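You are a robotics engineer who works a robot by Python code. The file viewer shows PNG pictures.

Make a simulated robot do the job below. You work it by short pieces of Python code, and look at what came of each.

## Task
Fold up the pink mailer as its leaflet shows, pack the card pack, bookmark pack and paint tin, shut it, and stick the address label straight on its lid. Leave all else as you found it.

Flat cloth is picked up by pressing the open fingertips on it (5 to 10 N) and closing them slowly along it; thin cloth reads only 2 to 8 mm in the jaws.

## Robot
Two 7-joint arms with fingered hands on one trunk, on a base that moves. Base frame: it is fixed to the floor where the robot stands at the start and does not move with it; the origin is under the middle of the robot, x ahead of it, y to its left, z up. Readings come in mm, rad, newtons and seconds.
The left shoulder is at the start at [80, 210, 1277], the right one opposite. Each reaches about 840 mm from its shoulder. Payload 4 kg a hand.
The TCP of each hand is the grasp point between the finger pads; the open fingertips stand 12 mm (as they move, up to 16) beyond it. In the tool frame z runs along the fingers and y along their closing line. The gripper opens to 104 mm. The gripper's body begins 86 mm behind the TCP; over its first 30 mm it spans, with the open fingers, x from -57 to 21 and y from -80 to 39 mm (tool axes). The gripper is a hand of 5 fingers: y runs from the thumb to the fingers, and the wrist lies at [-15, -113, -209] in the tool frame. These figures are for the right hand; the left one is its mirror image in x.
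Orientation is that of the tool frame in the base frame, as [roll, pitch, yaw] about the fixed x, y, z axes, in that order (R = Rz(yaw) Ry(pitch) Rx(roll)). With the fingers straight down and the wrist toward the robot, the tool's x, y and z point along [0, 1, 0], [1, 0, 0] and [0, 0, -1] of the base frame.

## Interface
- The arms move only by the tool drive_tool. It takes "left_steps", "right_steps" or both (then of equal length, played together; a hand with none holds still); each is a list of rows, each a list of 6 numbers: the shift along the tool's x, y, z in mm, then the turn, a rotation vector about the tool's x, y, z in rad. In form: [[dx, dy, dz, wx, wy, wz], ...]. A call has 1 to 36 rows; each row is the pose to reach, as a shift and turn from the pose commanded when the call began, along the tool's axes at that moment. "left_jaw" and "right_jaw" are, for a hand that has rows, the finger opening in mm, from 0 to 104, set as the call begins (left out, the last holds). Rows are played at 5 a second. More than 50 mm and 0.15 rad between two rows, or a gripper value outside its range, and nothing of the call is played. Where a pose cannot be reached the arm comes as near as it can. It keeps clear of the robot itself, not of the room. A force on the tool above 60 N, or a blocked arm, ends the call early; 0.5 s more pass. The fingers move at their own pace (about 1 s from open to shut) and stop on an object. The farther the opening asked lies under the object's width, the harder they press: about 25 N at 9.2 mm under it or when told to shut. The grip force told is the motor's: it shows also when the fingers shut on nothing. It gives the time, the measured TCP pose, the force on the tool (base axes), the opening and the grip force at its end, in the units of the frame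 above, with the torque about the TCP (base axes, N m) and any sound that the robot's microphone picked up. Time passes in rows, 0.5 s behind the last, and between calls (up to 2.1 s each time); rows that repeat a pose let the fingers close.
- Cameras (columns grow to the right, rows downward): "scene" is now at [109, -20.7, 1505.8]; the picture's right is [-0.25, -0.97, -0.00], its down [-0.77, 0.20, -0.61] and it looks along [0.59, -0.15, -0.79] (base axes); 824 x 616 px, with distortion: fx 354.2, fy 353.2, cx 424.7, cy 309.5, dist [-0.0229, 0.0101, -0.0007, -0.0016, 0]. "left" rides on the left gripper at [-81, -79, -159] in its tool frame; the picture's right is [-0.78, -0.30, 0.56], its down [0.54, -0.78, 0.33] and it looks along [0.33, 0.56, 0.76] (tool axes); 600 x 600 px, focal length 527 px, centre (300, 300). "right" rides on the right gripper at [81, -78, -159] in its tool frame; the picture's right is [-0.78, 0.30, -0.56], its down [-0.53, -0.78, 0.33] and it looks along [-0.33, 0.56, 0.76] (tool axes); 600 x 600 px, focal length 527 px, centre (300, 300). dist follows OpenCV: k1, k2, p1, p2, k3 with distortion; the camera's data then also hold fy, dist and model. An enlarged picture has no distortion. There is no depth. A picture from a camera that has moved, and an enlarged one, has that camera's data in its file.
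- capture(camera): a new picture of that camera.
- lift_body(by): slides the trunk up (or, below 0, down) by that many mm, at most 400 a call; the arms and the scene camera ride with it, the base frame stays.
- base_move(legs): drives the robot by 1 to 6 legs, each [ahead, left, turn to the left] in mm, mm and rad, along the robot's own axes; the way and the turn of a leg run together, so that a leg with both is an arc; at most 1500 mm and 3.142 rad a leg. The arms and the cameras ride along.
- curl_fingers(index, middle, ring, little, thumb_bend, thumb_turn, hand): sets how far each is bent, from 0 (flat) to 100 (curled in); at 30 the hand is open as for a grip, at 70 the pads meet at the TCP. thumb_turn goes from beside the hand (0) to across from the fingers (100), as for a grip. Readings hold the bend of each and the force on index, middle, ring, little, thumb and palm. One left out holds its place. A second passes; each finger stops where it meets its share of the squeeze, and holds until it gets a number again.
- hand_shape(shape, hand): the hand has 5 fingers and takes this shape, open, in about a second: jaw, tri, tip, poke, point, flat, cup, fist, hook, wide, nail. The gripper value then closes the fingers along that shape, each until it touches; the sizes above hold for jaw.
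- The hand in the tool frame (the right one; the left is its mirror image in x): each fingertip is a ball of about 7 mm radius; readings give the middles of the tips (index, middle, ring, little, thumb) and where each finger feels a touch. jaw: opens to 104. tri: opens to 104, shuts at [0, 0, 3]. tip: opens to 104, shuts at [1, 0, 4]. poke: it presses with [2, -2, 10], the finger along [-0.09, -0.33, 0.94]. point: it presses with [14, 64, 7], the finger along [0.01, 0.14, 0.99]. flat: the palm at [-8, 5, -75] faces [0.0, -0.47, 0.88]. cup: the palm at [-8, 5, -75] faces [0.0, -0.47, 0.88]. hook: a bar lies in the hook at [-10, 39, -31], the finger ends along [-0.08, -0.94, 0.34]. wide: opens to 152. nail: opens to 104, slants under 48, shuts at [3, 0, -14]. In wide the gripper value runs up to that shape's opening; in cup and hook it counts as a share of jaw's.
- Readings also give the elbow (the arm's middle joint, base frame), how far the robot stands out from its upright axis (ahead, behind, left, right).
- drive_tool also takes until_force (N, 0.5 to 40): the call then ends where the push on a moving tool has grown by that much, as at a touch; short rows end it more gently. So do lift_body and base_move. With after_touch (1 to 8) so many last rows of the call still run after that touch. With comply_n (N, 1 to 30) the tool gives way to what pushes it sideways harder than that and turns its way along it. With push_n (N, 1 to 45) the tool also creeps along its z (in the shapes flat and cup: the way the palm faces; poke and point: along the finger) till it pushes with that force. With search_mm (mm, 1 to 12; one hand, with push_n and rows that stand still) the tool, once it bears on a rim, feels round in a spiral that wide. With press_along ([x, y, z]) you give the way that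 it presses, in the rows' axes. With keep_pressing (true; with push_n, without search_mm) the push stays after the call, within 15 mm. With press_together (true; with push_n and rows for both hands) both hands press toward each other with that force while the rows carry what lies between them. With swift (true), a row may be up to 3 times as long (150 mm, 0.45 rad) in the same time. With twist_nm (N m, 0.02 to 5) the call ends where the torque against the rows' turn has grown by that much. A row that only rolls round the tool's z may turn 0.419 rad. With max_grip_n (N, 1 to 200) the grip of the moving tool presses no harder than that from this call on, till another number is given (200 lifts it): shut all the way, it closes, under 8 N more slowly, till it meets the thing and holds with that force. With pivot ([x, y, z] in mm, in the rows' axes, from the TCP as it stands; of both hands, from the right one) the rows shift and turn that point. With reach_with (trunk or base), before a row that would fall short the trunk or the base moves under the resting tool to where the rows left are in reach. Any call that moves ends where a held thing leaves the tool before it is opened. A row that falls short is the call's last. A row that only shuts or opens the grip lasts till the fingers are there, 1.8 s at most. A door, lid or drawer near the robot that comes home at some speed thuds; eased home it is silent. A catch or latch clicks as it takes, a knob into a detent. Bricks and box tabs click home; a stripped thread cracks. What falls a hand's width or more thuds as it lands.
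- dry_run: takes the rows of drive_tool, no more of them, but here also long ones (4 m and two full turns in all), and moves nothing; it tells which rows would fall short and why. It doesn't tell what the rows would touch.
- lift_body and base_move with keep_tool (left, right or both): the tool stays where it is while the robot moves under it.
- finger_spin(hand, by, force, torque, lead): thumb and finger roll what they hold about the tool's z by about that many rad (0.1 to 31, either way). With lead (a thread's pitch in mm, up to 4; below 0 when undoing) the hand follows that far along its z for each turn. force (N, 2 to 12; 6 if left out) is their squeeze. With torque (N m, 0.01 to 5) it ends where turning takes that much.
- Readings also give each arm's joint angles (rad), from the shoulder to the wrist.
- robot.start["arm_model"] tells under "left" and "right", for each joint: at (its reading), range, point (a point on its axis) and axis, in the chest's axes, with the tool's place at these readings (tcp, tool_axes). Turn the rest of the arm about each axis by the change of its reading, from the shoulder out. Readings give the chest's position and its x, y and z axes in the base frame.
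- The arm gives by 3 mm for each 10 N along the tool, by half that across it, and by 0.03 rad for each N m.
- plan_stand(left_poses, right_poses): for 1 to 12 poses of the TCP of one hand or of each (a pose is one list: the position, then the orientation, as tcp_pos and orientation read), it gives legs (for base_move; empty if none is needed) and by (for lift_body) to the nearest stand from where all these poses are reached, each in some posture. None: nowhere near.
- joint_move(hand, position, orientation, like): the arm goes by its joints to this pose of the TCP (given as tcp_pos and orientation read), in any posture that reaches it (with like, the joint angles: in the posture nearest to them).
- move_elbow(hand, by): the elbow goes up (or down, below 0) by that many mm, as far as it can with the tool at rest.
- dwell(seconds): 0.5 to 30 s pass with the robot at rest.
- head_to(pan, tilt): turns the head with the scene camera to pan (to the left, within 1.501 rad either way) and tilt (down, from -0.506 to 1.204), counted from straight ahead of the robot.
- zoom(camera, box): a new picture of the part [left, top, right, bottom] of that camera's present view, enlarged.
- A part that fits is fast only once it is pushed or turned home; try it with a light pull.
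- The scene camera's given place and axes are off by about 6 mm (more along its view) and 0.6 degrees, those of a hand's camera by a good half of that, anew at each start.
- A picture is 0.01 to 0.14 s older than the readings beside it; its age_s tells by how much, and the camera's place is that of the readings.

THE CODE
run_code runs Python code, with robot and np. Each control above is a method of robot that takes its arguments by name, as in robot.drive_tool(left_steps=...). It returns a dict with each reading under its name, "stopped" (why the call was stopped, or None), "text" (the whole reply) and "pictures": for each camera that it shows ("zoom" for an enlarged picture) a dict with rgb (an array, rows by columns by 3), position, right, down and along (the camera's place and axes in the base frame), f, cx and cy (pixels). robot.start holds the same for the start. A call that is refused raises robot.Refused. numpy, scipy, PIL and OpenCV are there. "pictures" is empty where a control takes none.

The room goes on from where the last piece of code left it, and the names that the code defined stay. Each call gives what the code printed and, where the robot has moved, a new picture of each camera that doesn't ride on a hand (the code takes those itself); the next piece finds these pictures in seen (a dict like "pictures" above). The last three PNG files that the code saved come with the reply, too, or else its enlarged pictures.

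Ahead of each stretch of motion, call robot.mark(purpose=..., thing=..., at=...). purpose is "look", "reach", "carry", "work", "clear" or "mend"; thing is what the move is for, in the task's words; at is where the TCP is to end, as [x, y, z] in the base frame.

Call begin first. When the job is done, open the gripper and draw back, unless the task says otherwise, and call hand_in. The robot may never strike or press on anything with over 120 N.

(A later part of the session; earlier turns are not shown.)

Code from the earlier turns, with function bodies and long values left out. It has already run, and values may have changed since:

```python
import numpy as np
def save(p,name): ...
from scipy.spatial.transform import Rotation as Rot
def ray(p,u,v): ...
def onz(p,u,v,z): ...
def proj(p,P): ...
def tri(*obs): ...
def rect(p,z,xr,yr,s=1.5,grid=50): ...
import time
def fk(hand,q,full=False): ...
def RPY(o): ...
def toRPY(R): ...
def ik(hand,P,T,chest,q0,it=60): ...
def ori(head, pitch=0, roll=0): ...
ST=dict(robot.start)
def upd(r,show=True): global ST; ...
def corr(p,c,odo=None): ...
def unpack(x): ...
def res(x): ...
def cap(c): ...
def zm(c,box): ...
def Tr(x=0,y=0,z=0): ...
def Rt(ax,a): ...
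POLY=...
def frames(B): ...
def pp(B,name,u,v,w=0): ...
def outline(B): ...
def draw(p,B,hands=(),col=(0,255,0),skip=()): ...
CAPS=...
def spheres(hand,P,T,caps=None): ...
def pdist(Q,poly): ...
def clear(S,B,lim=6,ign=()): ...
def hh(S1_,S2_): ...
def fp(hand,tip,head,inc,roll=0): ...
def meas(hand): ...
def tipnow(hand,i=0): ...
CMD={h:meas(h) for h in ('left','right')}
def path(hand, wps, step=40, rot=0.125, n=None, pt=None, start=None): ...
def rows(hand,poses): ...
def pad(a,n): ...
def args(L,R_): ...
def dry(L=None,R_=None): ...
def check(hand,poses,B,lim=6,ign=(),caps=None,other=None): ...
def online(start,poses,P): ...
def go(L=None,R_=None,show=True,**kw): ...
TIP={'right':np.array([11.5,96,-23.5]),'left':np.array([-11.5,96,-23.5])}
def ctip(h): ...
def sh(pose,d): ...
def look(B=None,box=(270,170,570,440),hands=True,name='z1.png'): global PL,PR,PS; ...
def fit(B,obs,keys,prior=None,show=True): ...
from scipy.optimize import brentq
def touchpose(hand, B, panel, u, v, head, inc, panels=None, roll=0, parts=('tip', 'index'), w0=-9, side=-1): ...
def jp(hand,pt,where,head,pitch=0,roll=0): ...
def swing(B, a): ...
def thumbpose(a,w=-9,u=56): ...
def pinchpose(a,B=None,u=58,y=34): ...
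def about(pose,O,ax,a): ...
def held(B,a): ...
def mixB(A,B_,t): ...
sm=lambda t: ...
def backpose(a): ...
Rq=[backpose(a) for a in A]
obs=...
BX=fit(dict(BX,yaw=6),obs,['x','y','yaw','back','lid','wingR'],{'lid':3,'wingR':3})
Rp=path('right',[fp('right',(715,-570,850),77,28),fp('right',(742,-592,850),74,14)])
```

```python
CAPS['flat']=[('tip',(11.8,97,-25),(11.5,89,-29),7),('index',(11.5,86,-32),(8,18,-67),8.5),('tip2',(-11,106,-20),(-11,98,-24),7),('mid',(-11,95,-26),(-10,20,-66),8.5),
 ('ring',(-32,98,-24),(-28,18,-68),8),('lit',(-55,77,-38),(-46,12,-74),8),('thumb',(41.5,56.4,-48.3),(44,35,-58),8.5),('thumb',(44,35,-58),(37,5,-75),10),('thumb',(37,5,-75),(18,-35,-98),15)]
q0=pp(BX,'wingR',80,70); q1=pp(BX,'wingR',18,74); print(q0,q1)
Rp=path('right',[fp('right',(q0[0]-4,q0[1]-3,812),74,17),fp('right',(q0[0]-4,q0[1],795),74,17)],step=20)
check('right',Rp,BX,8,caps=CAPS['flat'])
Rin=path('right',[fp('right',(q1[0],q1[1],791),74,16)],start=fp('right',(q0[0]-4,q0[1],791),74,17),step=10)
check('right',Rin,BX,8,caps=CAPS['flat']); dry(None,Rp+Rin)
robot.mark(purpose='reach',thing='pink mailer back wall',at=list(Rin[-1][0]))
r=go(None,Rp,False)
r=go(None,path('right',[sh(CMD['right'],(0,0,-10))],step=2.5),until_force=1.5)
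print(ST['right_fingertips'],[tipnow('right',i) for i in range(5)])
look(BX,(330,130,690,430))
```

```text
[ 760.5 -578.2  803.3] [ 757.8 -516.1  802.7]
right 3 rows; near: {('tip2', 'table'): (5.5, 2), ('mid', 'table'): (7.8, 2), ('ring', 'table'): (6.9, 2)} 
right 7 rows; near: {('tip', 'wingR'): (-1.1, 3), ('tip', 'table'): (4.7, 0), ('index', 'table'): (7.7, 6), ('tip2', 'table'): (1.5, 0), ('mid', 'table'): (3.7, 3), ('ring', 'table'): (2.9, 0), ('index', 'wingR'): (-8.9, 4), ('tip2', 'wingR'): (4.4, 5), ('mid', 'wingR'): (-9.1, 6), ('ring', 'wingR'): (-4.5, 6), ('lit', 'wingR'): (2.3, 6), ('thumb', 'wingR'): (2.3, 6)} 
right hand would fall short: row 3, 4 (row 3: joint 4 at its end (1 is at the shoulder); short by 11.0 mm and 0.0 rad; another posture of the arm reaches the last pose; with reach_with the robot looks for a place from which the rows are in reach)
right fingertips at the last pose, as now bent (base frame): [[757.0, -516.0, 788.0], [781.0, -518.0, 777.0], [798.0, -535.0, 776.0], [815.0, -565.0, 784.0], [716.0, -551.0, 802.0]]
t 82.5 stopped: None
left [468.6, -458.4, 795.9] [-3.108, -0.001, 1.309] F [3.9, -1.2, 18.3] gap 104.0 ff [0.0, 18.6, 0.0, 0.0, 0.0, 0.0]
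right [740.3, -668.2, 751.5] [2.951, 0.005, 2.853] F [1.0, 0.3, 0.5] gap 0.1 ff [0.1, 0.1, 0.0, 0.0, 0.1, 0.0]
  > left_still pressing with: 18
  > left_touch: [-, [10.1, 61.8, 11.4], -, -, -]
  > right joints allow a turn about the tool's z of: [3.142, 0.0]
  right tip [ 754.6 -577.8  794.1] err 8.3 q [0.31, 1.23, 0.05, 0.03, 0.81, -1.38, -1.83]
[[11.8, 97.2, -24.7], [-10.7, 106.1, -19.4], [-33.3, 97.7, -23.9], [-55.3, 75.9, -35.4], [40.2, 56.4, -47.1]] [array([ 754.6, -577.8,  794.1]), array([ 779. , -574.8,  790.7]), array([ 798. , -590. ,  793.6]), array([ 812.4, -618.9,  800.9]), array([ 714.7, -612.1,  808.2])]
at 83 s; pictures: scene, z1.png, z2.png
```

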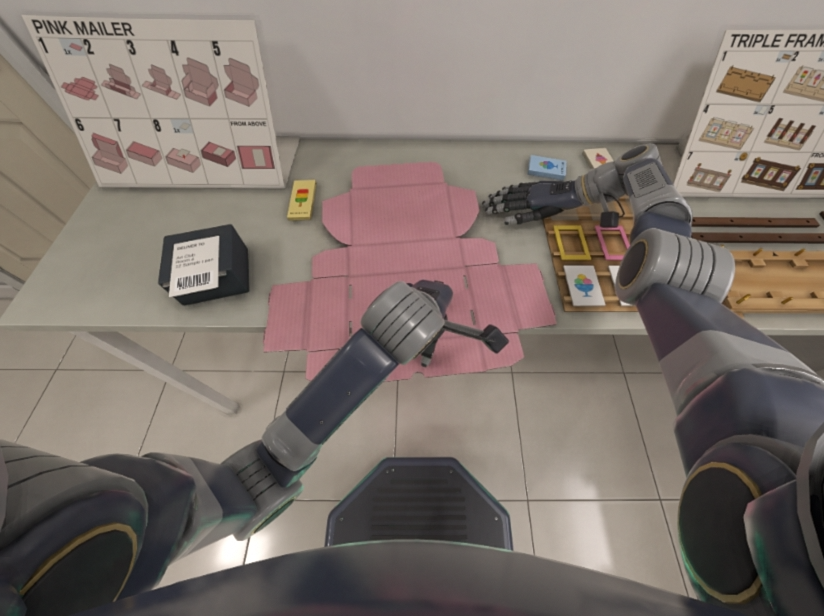

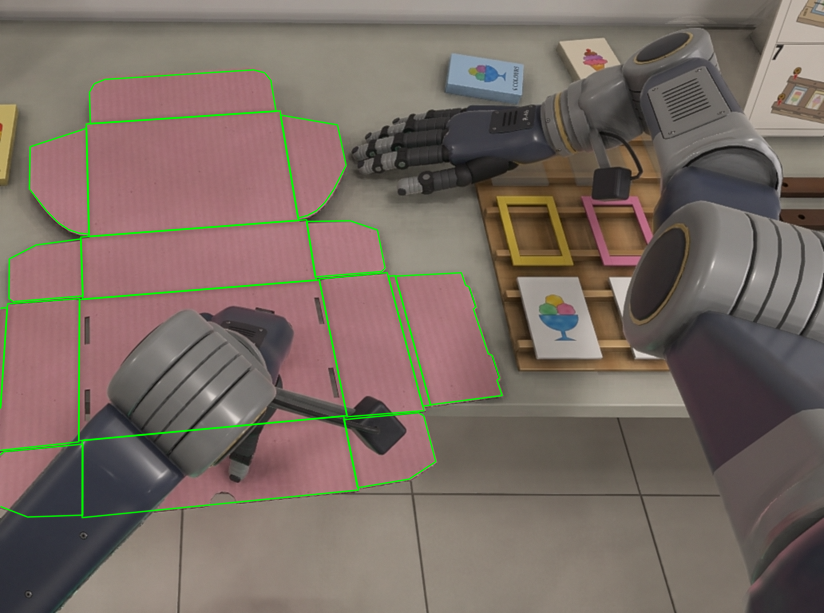

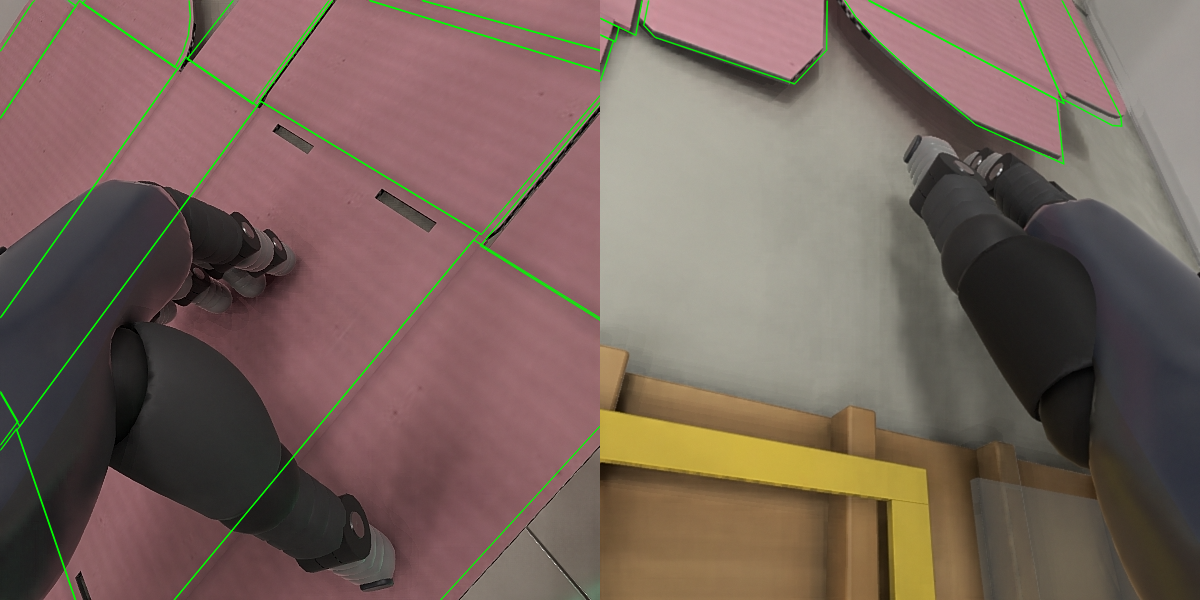

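```python
import re
def cmdtips(hand):
    t=robot.dry_run(**{hand+'_steps':[[0,0,0,0,0,0]]})['text']; return np.array(eval(re.search(r'base frame\): (\[\[.*?\]\])',t).group(1)))
def syncerr(hand):
    P,T=CMD[hand]; return (cmdtips(hand)-(np.array(ST[hand+'_fingertips'])@T.T+P))
print(syncerr('right'),syncerr('left'))
TIP['right']=np.array([11.8,97.2,-24.7])
def wp(out,s,z,hd,inc,roll): q=pp(BX,'wingR',out,s); return fp('right',(q[0],q[1],z),hd,inc,roll)
Rin=path('right',[wp(72,64,790,68,16,-7),wp(50,68,790,68,16,-7),wp(20,72,790,69,15,-7)],step=10)
check('right',Rin,BX,8,caps=CAPS['flat']); dry(None,Rin)
```

```text
[[-1.5 -2.8  5.6]
 [-0.8 -2.   5.1]
 [-1.  -2.   6.3]
 [-1.6 -2.3  6.2]
 [-0.9 -2.1  5.4]] [[ -3.3   1.  -11.9]
 [ -3.    0.4 -11.4]
 [ -3.    0.4 -11.6]
 [ -2.8   0.8 -11. ]
 [ -3.6   0.3 -12. ]]
right 7 rows; near: {('tip', 'table'): (1.9, 0), ('index', 'table'): (5.0, 0), ('tip2', 'table'): (0.8, 0), ('mid', 'table'): (3.0, 0), ('ring', 'table'): (4.0, 0), ('thumb', 'tray'): (7.3, 0), ('tip', 'wingR'): (1.1, 3), ('index', 'wingR'): (-8.5, 6), ('tip2', 'wingR'): (3.8, 6), ('mid', 'wingR'): (-7.3, 6), ('ring', 'wingR'): (-5.4, 6), ('lit', 'wingR'): (1.8, 6), ('thumb', 'wingR'): (1.0, 6)} 
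every row is in reach
right fingertips at the last pose, as now bent (base frame): [[755.0, -521.0, 796.0], [780.0, -520.0, 795.0], [797.0, -536.0, 801.0], [808.0, -566.0, 810.0], [712.0, -552.0, 804.0]]
at 83 s; pictures: scene
```

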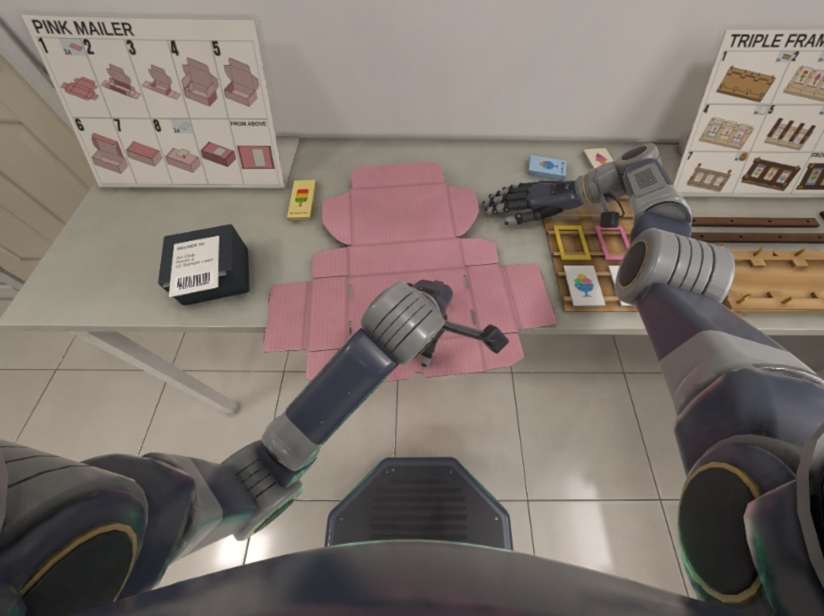

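```python
def tipsat(hand,row):
    t=robot.dry_run(**{hand+'_steps':[row]})['text']; return np.array(eval(re.search(r'base frame\): (\[\[.*?\]\])',t).group(1)))
def sync(hand,full=True):
    a=tipsat(hand,[0]*6); T=CMD[hand][1]
    if full:
        try:
            x=(tipsat(hand,[900,0,0,0,0,0])-a).mean(0)/900; y=(tipsat(hand,[0,900,0,0,0,0])-a).mean(0)/900
            U,_,Vt=np.linalg.svd(np.array([x,y,np.cross(x,y)]).T); T=U@Vt
        except Exception as e: print('no axes',e)
    P=(a-np.array(ST[hand+'_fingertips'])@T.T).mean(0)
    print('sync',hand,P-CMD[hand][0],'%.3f'%Rot.from_matrix(T@CMD[hand][1].T).magnitude()); CMD[hand]=(P,T)
t0=time.time(); sync('right'); print(time.time()-t0)
Rin=path('right',[wp(72,64,790,68,16,-7),wp(50,68,790,68,16,-7),wp(20,72,790,69,15,-7)],step=10)
r=go(None,Rin,until_force=3.5)
print([tipnow('right',i) for i in range(5)])
look(BX,(330,130,690,430))
```

```text
sync right [-1.2 -2.3  5.7] 0.007
4.768500089645386
t 86.6 stopped: None
left [468.6, -458.5, 797.4] [-3.104, -0.001, 1.313] F [2.1, -1.9, 17.8] gap 104.1 ff [0.0, 17.6, 0.0, 0.1, 0.1, 0.0]
right [741.3, -606.9, 746.7] [2.916, 0.121, 2.777] F [0.6, -0.1, -0.6] gap 95.8 ff [0.2, 0.0, 0.1, 0.0, 0.0, 0.1]
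  > left_still pressing with: 18
  > left_touch: [-, [9.6, 61.3, 12.1], -, -, -]
  > right joints allow a turn about the tool's z of: [3.142, -0.349]
  right tip [ 756.3 -519.4  788.8] err 1.6 q [0.19, 0.89, 0.06, 0.64, 0.82, -1.35, -1.62]
[array([ 756.3, -519.4,  788.8]), array([ 781.7, -516.3,  790.3]), array([ 799.1, -532.8,  795.5]), array([ 810.3, -562.5,  804.5]), array([ 713.3, -548.6,  799.9])]
at 87 s; pictures: scene, z1.png, z2.png
```

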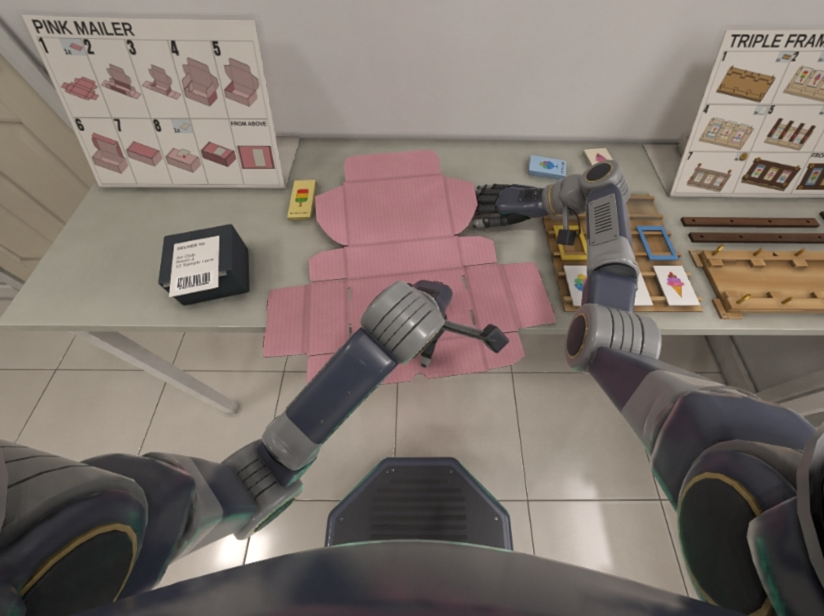

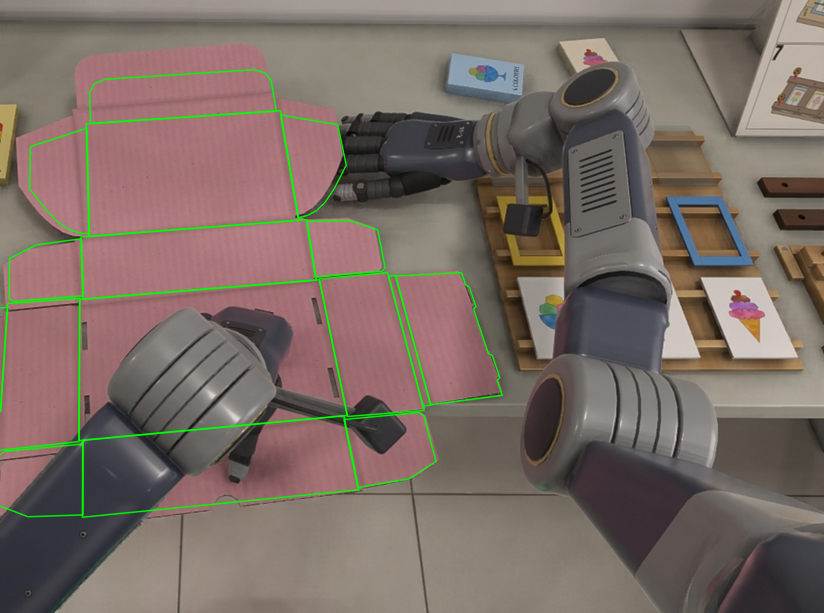

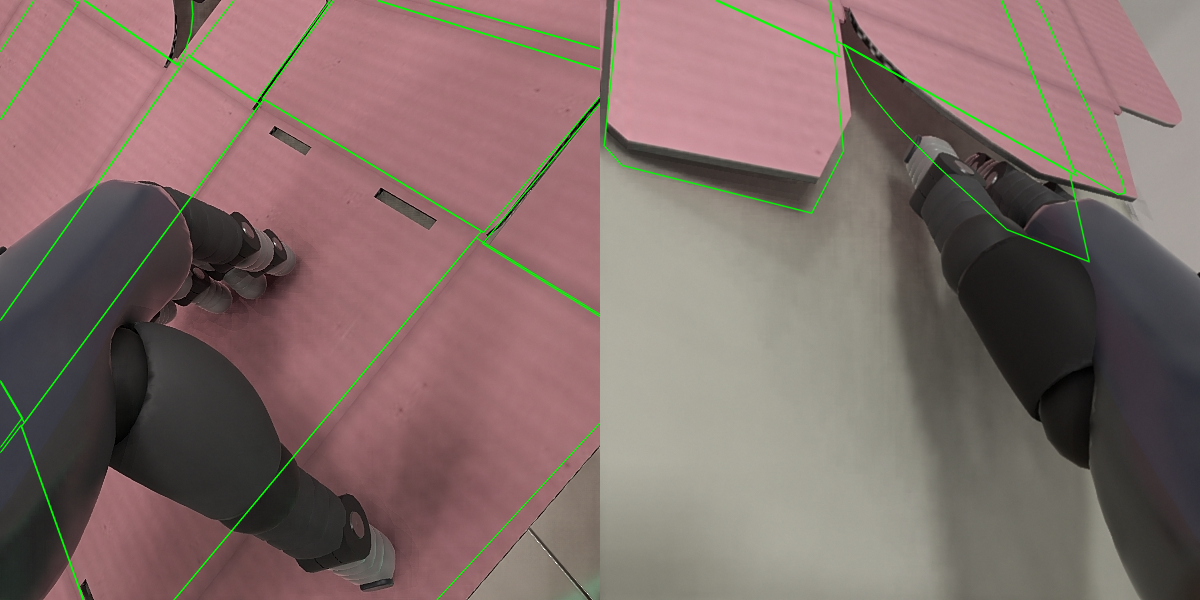

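```python
obs=[(PS,'floor',39,109.3,85,336),(PS,'floor',-39,109.3,88,408),(PS,'floor',39,-109.3,316,311),(PS,'floor',-39,-109.3,332,382),
(PS,'inR',65.5,68.5,459,271),(PS,'inR',65.5,-68.5,501,393),(PS,'wingR',59.5,119,335,109),(PS,'wingL',59.5,119,16,139),(PS,'lid',145,105,73,111),
(PR,'eBR',70,50,219,177),(PR,'wingR',59.5,119,538,199),(PL,'floor',-39,-109.3,406,208),(PL,'floor',39,-109.3,290,140),(PL,'lid',0,-105,166,67)]
BX=fit(dict(BX,yaw=7,back=15),obs,['x','y','yaw','back','lid','wingR'],{'lid':5,'wingR':5})
IDX=(6,59,3)
def hold2(hand,B,x,y,roll,dz=0,dh=0):
    # thumb and index both on the floor; index at local (x,y), thumb 119 mm to the hand's own side
    sg=1 if hand=='left' else -1
    pit=-np.degrees(np.arctan((6*np.sin(np.radians(roll))+1)/119))
    return jp(hand,IDX,pp(B,'floor',x,y,6.5+dz),B['yaw']-sg*(90-dh),pit,sg*roll)
for roll in (25,32,38):
    h2=hold2('left',BX,-4,-35,roll); P,T=h2
    print(roll,[np.round(P+T@np.array(t)) for t in robot.start['left_fingertips']])
    q,ep,er,mg=ik('left',P,T,ST['chest position'],ST['left_joint angles']);print(np.round(q,2).tolist(),ep,mg)
    for a in (118,128): check('left',[h2],dict(BX,back=a,lid=0),8,caps=CAPS['jaw'])
```

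```text
{'x': 526.6, 'y': -416.3, 'yaw': 7.7, 'back': 18.1, 'lid': -4.8, 'wingR': 4.3} res [1.  3.  0.5 0.9 1.5 0.6 1.1 0.9 0.4 1.  2.8 1.  0.8 1. ]
25 [array([ 527., -450.,  790.]), array([ 543., -449.,  795.]), array([ 556., -448.,  806.]), array([ 561., -445.,  830.]), array([ 518., -333.,  790.])]
[0.22, 0.15, -0.48, 1.92, 0.53, -1.41, -1.22] 1.7053025658242404e-13 0.6017125081485521
left 1 rows; near: {('tip', 'floor'): (-0.5, 0), ('ttip', 'floor'): (-1.3, 0), ('fing', 'back'): (6.5, 0), ('fing', 'lid'): (0.9, 0), ('palm', 'lid'): (-2.4, 0), ('wrist', 'lid'): (-1.0, 0), ('wrist', 'flap'): (-0.7, 0), ('wrist', 'wingL'): (-1.3, 0), ('tip', 'table'): (1.5, 0), ('ttip', 'table'): (0.7, 0)} 
left 1 rows; near: {('tip', 'floor'): (-0.5, 0), ('ttip', 'floor'): (-1.3, 0), ('tip', 'back'): (-2.2, 0), ('fing', 'back'): (-1.7, 0), ('tip', 'lid'): (-4.7, 0), ('fing', 'lid'): (-9.7, 0), ('palm', 'lid'): (-13.9, 0), ('wrist', 'lid'): (-32.6, 0), ('wrist', 'flap'): (-25.2, 0), ('wrist', 'wingL'): (-28.4, 0), ('tip', 'table'): (1.5, 0), ('ttip', 'table'): (0.7, 0)} 
32 [array([ 527., -450.,  789.]), array([ 543., -449.,  797.]), array([ 554., -449.,  809.]), array([ 556., -445.,  834.]), array([ 518., -333.,  790.])]
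[0.16, 0.04, -0.42, 1.98, 0.47, -1.29, -1.33] 1.2710574864626038e-13 0.5875242461321413
left 1 rows; near: {('tip', 'floor'): (-0.5, 0), ('ttip', 'floor'): (-1.0, 0), ('palm', 'lid'): (7.6, 0), ('tip', 'table'): (1.5, 0), ('ttip', 'table'): (1.0, 0)} 
left 1 rows; near: {('tip', 'floor'): (-0.5, 0), ('ttip', 'floor'): (-1.0, 0), ('tip', 'back'): (-0.3, 0), ('fing', 'back'): (5.7, 0), ('tip', 'lid'): (-1.7, 0), ('fing', 'lid'): (-9.7, 0), ('palm', 'lid'): (-14.8, 0), ('wrist', 'lid'): (-16.0, 0), ('wrist', 'flap'): (-14.4, 0), ('wrist', 'wingL'): (-13.8, 0), ('tip', 'table'): (1.5, 0), ('ttip', 'table'): (1.0, 0)} 
38 [array([ 527., -450.,  789.]), array([ 542., -449.,  799.]), array([ 552., -449.,  812.]), array([ 552., -446.,  837.]), array([ 518., -333.,  790.])]
[0.11, -0.04, -0.37, 2.01, 0.44, -1.17, -1.42] 2.2737367544323206e-13 0.5550396148160308
left 1 rows; near: {('tip', 'floor'): (-0.5, 0), ('ttip', 'floor'): (-0.7, 0), ('tip', 'table'): (1.5, 0), ('ttip', 'table'): (1.3, 0)} 
left 1 rows; near: {('tip', 'floor'): (-0.5, 0), ('ttip', 'floor'): (-0.7, 0), ('tip', 'back'): (3.8, 0), ('tip', 'lid'): (1.5, 0), ('fing', 'lid'): (-3.5, 0), ('palm', 'lid'): (-6.5, 0), ('wrist', 'lid'): (-1.5, 0), ('wrist', 'flap'): (1.5, 0), ('wrist', 'wingL'): (0.6, 0), ('tip', 'table'): (1.5, 0), ('ttip', 'table'): (1.3, 0)}
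at 87 s; pictures: none, as the robot has not moved
```

```python
sync('left',False)
h2=hold2('left',BX,-10,-35,32)
c=CMD['left']
Lp=path('left',[sh(c,(0,0,24)),hold2('left',BX,-10,-38,14,16,35),hold2('left',BX,-10,-35,32,9),hold2('left',BX,-10,-35,32,2)],pt=(-6,59,3))
check('left',Lp[1:],BX,5,caps=CAPS['jaw']); dry(Lp)
robot.mark(purpose='reach',thing='pink mailer floor',at=list(h2[0]))
r=go(Lp,None,False)
r=go([CMD['left']]*5,None,push_n=20,press_along=list(map(float,CMD['left'][1].T@[0,0,-1])),keep_pressing=True)
print(ST['left_fingertips'],[tipnow('left',i) for i in (0,1,4)])
look(BX,(260,130,620,430))
```

```text
sync left [ -3.2   0.6 -10.2] 0.000
left 11 rows; near: {('tip', 'floor'): (1.5, 10), ('ttip', 'floor'): (1.0, 10), ('tip', 'table'): (3.5, 10), ('ttip', 'table'): (3.0, 10)} 
every row is in reach
left fingertips at the last pose, as now bent (base frame): [[522.0, -452.0, 791.0], [536.0, -449.0, 799.0], [549.0, -448.0, 812.0], [551.0, -444.0, 835.0], [512.0, -334.0, 792.0]]
t 91.7 stopped: None
left [515.5, -394.4, 790.7] [3.097, -0.568, 0.146] F [-5.1, 0.8, 21.6] gap 103.0 ff [11.0, 0.1, 0.0, 0.0, 10.6, 0.0]
right [740.8, -606.9, 746.9] [2.915, 0.122, 2.777] F [0.4, -0.3, -0.7] gap 95.8 ff [0.5, 0.1, 0.0, 0.0, 0.0, 0.0]
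  > left_mean force: [-3.13, -0.28, 14.18]
  > left_still pressing with: 20
  > left_touch: [[-8.4, 61.7, 6.6], -, -, -, [-0.2, -65.7, 6.0]]
  > right_mean force: [0.19, -0.33, -0.62]
  > right_touch: [[12.9, 70.5, -60.1], -, -, -, -]
  > left joints allow a turn about the tool's z of: [4.014, -1.047]
  left tip [ 520.4 -451.9  788.3] err 5.5 q [0.14, -0.01, -0.42, 2.01, 0.45, -1.25, -1.34]
[[-4.3, 57.5, 2.7], [11.1, 59.5, 3.9], [28.2, 58.7, -0.1], [43.0, 56.1, -17.4], [3.6, -60.9, 1.3]] [array([ 520.4, -451.9,  788.3]), array([ 534.1, -451.9,  795.6]), array([ 511.8, -333.5,  789.3])]
at 92 s; pictures: scene, z1.png, z2.png
```

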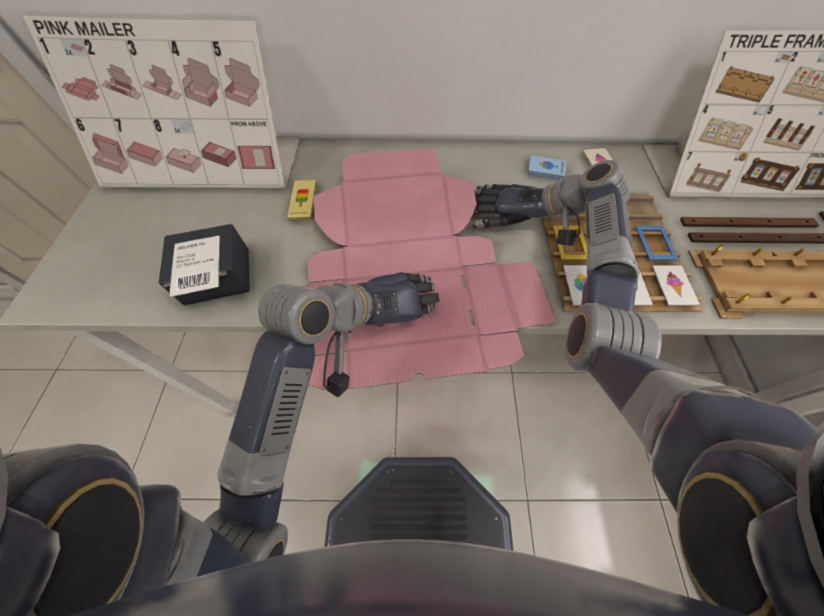

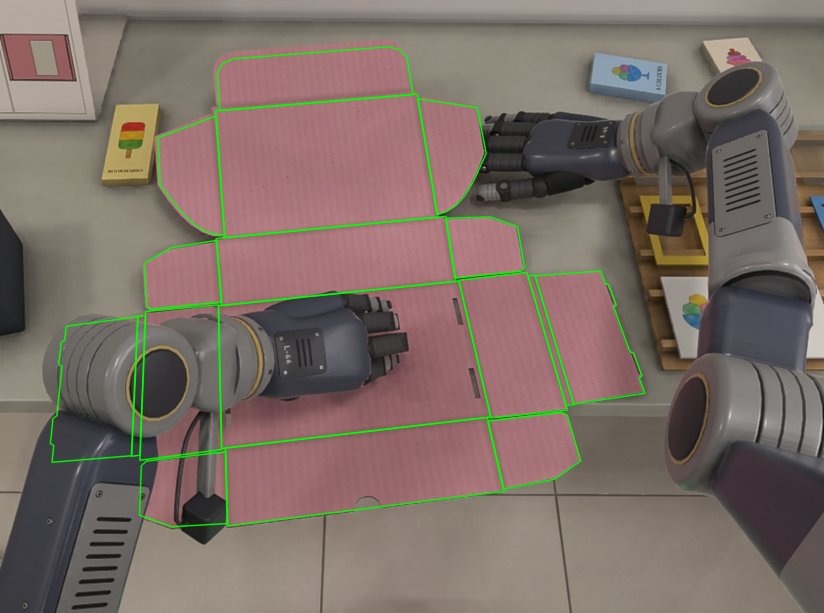

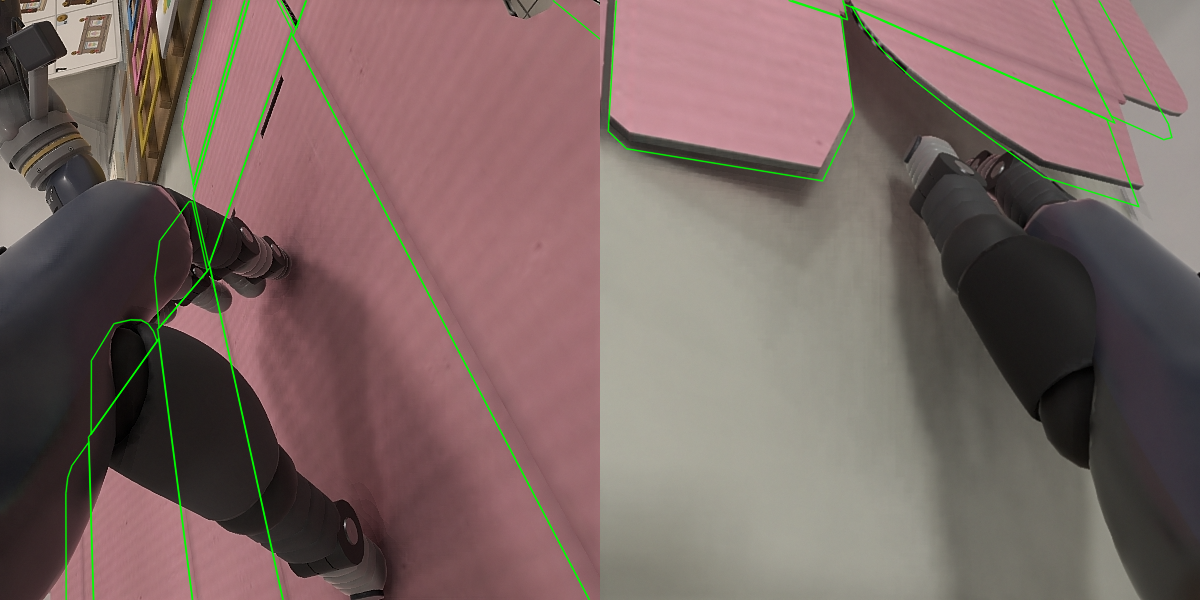

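```python
def touch2(hand,B,panel,u,v,head,inc,roll,panels,caps,side=-1,wmax=110):
    F=frames(B)
    def pose(w): return fp(hand,pp(B,panel,u,v,side*w),head,inc,roll)
    def gap(w,who=False):
        C,Rr,N=spheres(hand,*pose(w),caps); g=(1e9,)
        for n in panels:
            M,k,sg=F[n]; Q=(C-M[:3,3])@M[:3,:3]; Q[:,1]*=sg; d=pdist(Q,POLY[k])-Rr; i=d.argmin(); g=min(g,(d[i],N[i],n,np.round(Q[i,:2]).tolist()))
        return g if who else g[0]
    w=wmax
    while w>0 and gap(w)>0: w-=1.5
    w=brentq(gap,w,w+1.5) if 0<w<wmax else w
    return pose(w),gap(w,True)[1:]
def backpose(a):
    B=dict(BX,back=a,lid=0,wingR=np.interp(a,[20,40,90],[6,12,4]))
    return touch2('right',B,'lid',np.interp(a,[20,45,70,90,116],[70,58,36,16,2]),-104.5-np.interp(a,[20,45,80],[20,0,-40]),np.interp(a,[20,45,70,90,105],[69,73,85,97,101]),np.interp(a,[20,70],[15,20]),np.interp(a,[20,70],[-7,0]),['lid','wingR','back','eBR'],CAPS['flat'])
A=[24,31,38,46,54,62,70,78,86,94,102,109,114,117]
o=[backpose(a) for a in A]; Rq=[x[0] for x in o]
for a,x in zip(A,o): print(a,np.round(x[0][0]+x[0][1]@TIP['right']),x[1])
check('right',Rq,None,6,caps=CAPS['flat']); dry(None,Rq)
print(hh(spheres('left',*meas('left'),CAPS['jaw']),spheres('right',*Rq[-1],CAPS['flat'])))
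```

```text
24 [ 753. -508.  807.] ('thumb', 'wingR', [41.0, 28.0])
31 [ 748. -503.  817.] ('thumb', 'wingR', [43.0, 27.0])
38 [ 743. -498.  827.] ('thumb', 'wingR', [38.0, 30.0])
46 [ 740. -492.  834.] ('thumb', 'wingR', [45.0, 31.0])
54 [ 731. -484.  842.] ('thumb', 'wingR', [48.0, 37.0])
62 [ 718. -476.  852.] ('thumb', 'wingR', [50.0, 44.0])
70 [ 705. -469.  859.] ('thumb', 'wingR', [60.0, 55.0])
78 [ 683. -463.  865.] ('thumb', 'wingR', [55.0, 56.0])
86 [ 661. -463.  868.] ('thumb', 'wingR', [24.0, 42.0])
94 [ 642. -466.  867.] ('thumb', 'wingR', [26.0, 40.0])
102 [ 625. -468.  866.] ('thumb', 'wingR', [27.0, 39.0])
109 [ 613. -470.  862.] ('thumb', 'wingR', [5.0, 31.0])
114 [ 605. -471.  859.] ('thumb', 'wingR', [5.0, 30.0])
117 [ 600. -472.  857.] ('thumb', 'wingR', [5.0, 30.0])
right 14 rows; near: {} 
every row is in reach
right fingertips at the last pose, as now bent (base frame): [[601.0, -474.0, 855.0], [621.0, -458.0, 853.0], [644.0, -462.0, 857.0], [670.0, -481.0, 865.0], [581.0, -520.0, 873.0]]
(48, 'fing', 'tip')
at 92 s; pictures: scene
```

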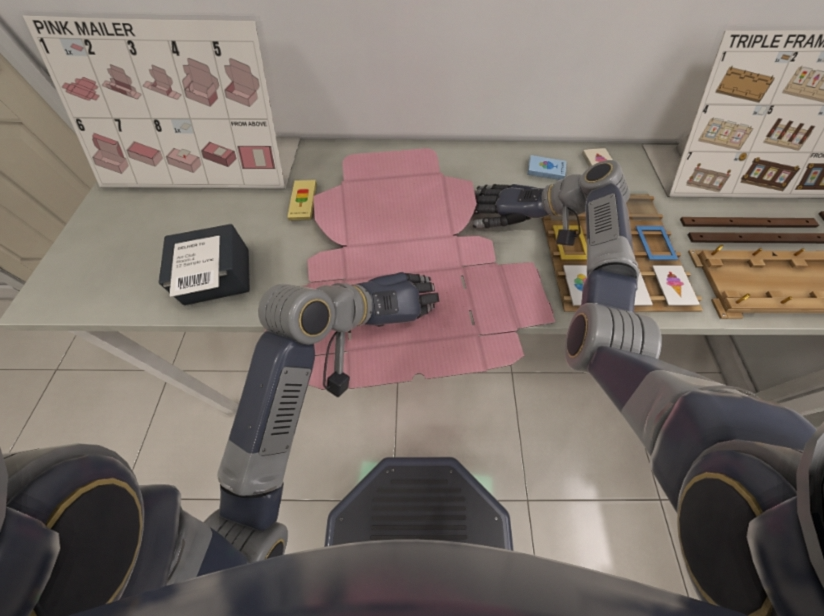

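```python
def backpose(a):
    B=dict(BX,back=a,lid=0,wingR=np.interp(a,[20,40,90],[8,12,4]))
    return touch2('right',B,'lid',np.interp(a,[20,45,70,90,116],[76,66,40,16,2]),-104.5-np.interp(a,[20,26,45,80],[14,-2,-18,-44]),np.interp(a,[20,45,70,90,105],[69,73,85,97,101]),np.interp(a,[20,70],[15,20]),np.interp(a,[20,70],[-7,0]),['lid','wingR','back','eBR'],CAPS['flat'])
A=[22,26,32,39,46,54,62,70,78,85,90,94]
o=[backpose(a) for a in A]; Rq=[x[0] for x in o]
for a,x in zip(A[:5],o): print(a,np.round(x[0][0]+x[0][1]@TIP['right']),x[1])
t=robot.dry_run(**args(None,Rq))['text']; print(t)
assert t.startswith('every')
robot.mark(purpose='work',thing='pink mailer back wall',at=list(Rq[-1][0]))
r=go(None,Rq)
look(dict(BX,back=94,lid=0),(260,100,620,430))
```

```text
22 [ 760. -499.  804.] ('thumb', 'wingR', [39.0, 30.0])
26 [ 759. -488.  805.] ('thumb', 'wingR', [41.0, 25.0])
32 [ 757. -484.  813.] ('thumb', 'wingR', [37.0, 29.0])
39 [ 754. -478.  823.] ('thumb', 'wingR', [40.0, 34.0])
46 [ 752. -473.  831.] ('thumb', 'wingR', [60.0, 42.0])
every row is in reach
right fingertips at the last pose, as now bent (base frame): [[643.0, -465.0, 865.0], [663.0, -449.0, 863.0], [686.0, -455.0, 867.0], [711.0, -475.0, 876.0], [620.0, -509.0, 884.0]]
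t 94.6 stopped: None
left [517.5, -394.6, 792.6] [3.095, -0.57, 0.14] F [-0.6, -1.7, 20.4] gap 101.5 ff [9.6, 0.1, 0.0, 0.1, 10.8, 0.0]
right [668.4, -550.5, 828.4] [2.997, -0.002, -3.009] F [1.5, 1.7, 1.6] gap 0.2 ff [0.1, 0.0, 0.0, 0.0, 2.3, 0.0]
  > left_still pressing with: 20
  > left_touch: [[-9.6, 63.0, 8.4], -, -, -, [-2.4, -67.9, 5.8]]
  > right_touch: [-, -, -, -, [49.1, 63.2, -47.4]]
  > right joints allow a turn about the tool's z of: [4.014, -0.524]
  right tip [ 644.9 -460.2  866.3] err 2.6 q [0.1, 1.0, -0.04, 0.74, 0.84, -1.84, -1.6]
at 95 s; pictures: scene, z1.png, z2.png
```

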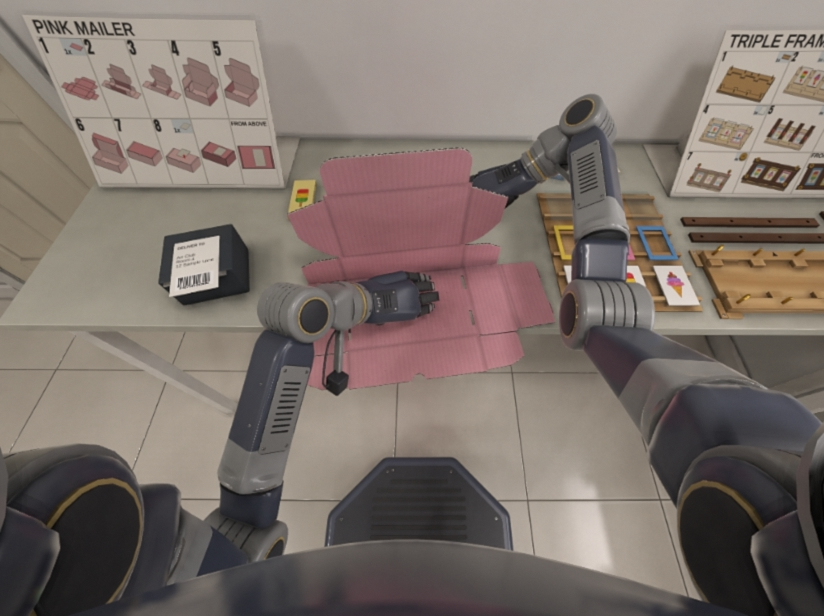

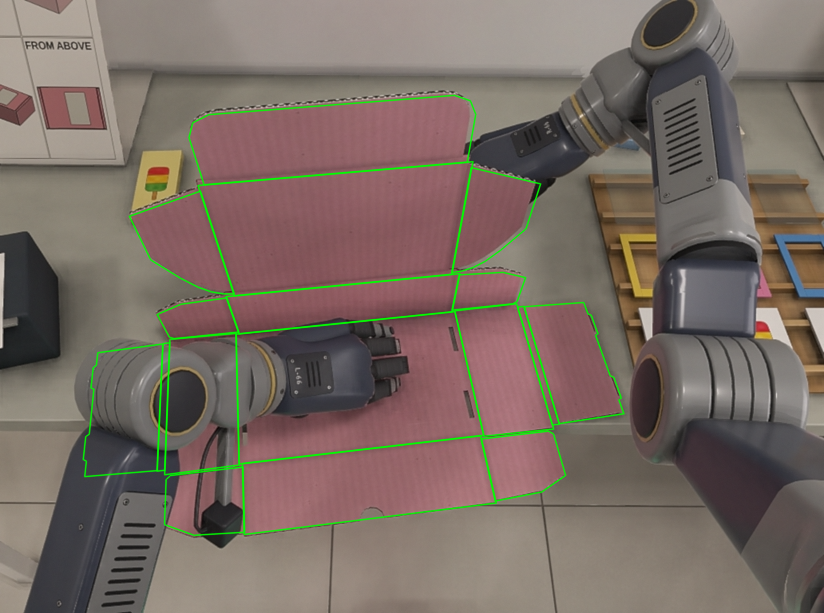

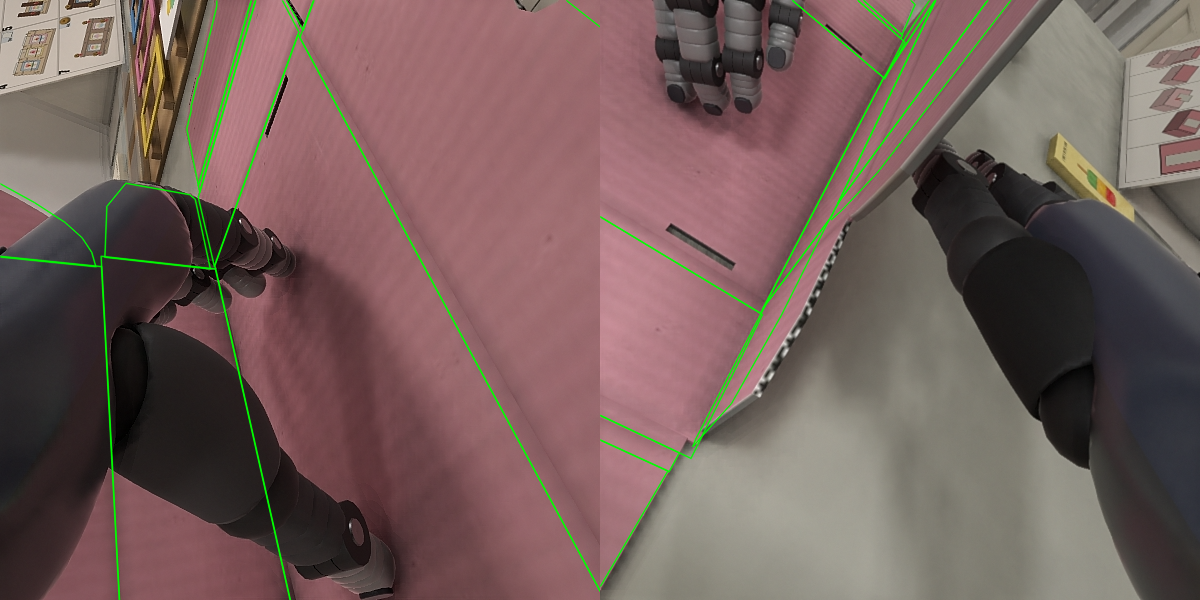

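```python
o=[backpose(a) for a in (100,106,112,117,121,122)]; Rq=[x[0] for x in o]
back=[backpose(a)[0] for a in (116,106,95,84)]
back+=path('right',[sh(back[-1],(8,-25,0))],start=back[-1])
t=robot.dry_run(**args(None,Rq+back))['text']; print(t)
assert t.startswith('every')
r=go(None,Rq+back)
look(dict(BX,back=90,lid=0),(260,100,620,430))
```

```text
every row is in reach
right fingertips at the last pose, as now bent (base frame): [[674.0, -484.0, 869.0], [697.0, -473.0, 864.0], [719.0, -480.0, 868.0], [742.0, -502.0, 877.0], [648.0, -528.0, 885.0]]
t 97.5 stopped: None
left [517.8, -394.1, 792.4] [3.096, -0.568, 0.144] F [-0.7, -0.2, 20.9] gap 99.8 ff [9.5, 0.1, 0.0, 0.0, 10.8, 0.1]
right [689.0, -575.5, 832.3] [3.0, -0.002, -3.082] F [0.6, 0.5, 0.7] gap 0.2 ff [0.0, 0.0, 0.0, 0.0, 0.8, 0.0]
  > left_still pressing with: 20
  > left_touch: [[-9.3, 63.1, 8.2], -, -, -, [-3.9, -64.0, 6.0]]
  > right_touch: [-, -, -, -, [50.4, 55.0, -52.3]]
  > right joints allow a turn about the tool's z of: [3.84, -0.349]
  right tip [ 672.2 -483.6  869.9] err 2.9 q [0.14, 1.08, -0.03, 0.62, 0.82, -1.79, -1.61]
at 97 s; pictures: scene, z1.png, z2.png
```

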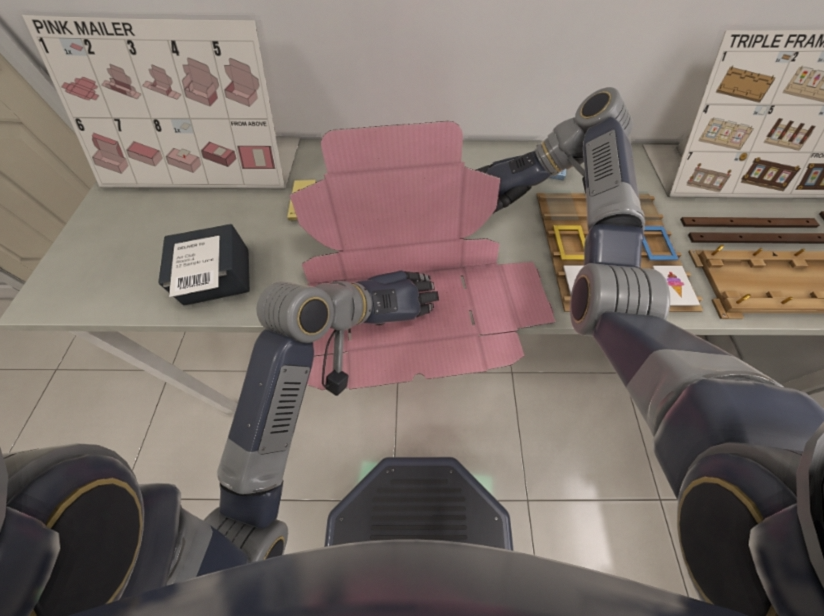

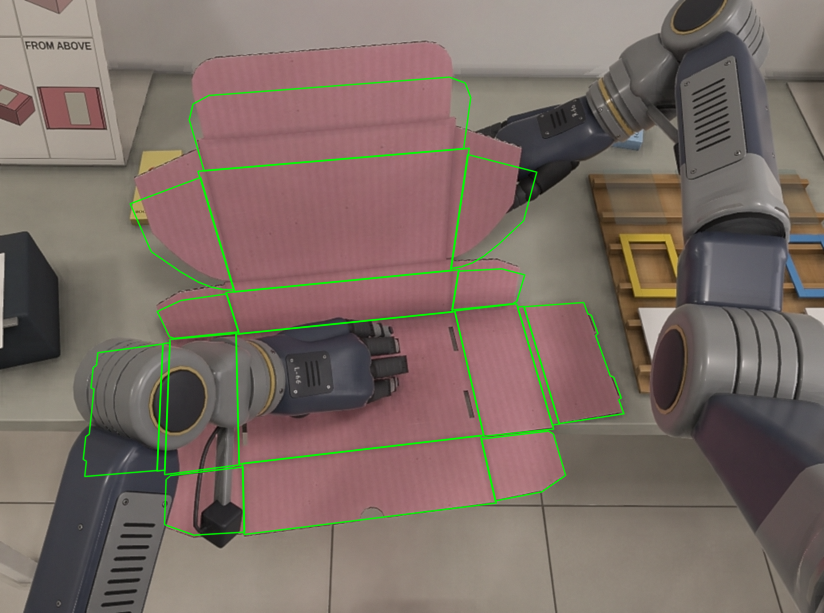

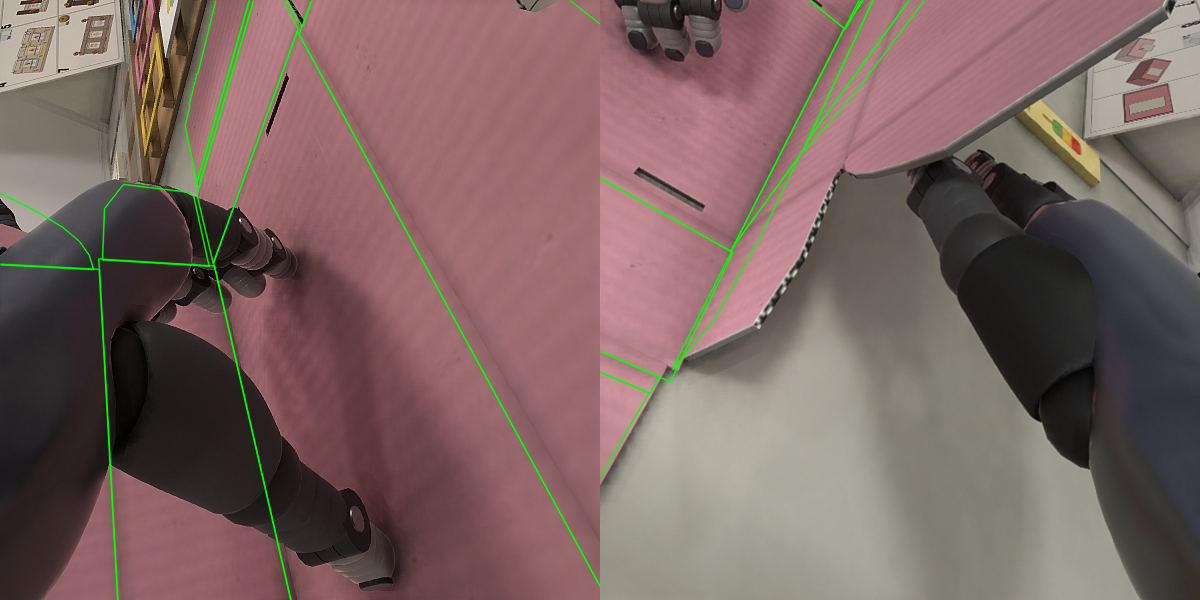

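```python
obs=[(PS,'lid',145,-105,455,118),(PS,'lid',145,105,199,139),(PS,'wingL',59.5,119,135,180),(PS,'wingR',59.5,119,519,146),(PS,'eBR',70,50,519,266),(PS,'eBL',70,50,158,304),(PR,'eBR',70,50,159,326),(PR,'wingR',59.5,119,572,6),(PR,'lid',0,-105,243,168)]
B_=fit(dict(BX,back=76,lid=0),obs,['back','lid','wingR'])
c=CMD['right']
Rp=path('right',[fp('right',(700,-488,852),82,19),fp('right',(722,-492,838),76,18)],step=14)
t=robot.dry_run(**args(None,Rp))['text']; print(t)
robot.mark(purpose='clear',thing='pink mailer back wall',at=list(Rp[-1][0]))
r=go(None,Rp)
look(dict(BX,back=60,lid=0),(260,100,620,430))
```

```text
{'back': 75.6, 'lid': 4.4, 'wingR': 6.7} res [2.9 0.7 4.4 5.5 2.7 1.6 5.7 0.6 0.5]
every row is in reach
right fingertips at the last pose, as now bent (base frame): [[722.0, -492.0, 838.0], [747.0, -488.0, 834.0], [766.0, -502.0, 837.0], [782.0, -530.0, 845.0], [682.0, -528.0, 853.0]]
t 99.0 stopped: None
left [517.5, -394.1, 792.5] [3.098, -0.57, 0.143] F [0.1, 0.8, 19.5] gap 96.3 ff [9.0, 0.0, 0.1, 0.1, 11.3, 0.0]
right [710.9, -584.4, 797.5] [2.965, 0.0, 2.896] F [0.9, 0.0, -0.8] gap 0.2 ff [0.0, 0.0, 0.0, 0.1, 0.2, 0.1]
  > left_still pressing with: 20
  > left_touch: [[-10.0, 61.7, 8.2], -, -, -, [-3.1, -65.5, 6.6]]
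  > right_touch: [-, -, -, -, [47.8, 54.6, -51.5]]
  > right joints allow a turn about the tool's z of: [3.316, -0.524]
  right tip [ 722.1 -493.   838.3] err 1.2 q [0.16, 0.94, 0.03, 0.72, 0.79, -1.59, -1.45]
at 100 s; pictures: scene, z1.png, z2.png
```

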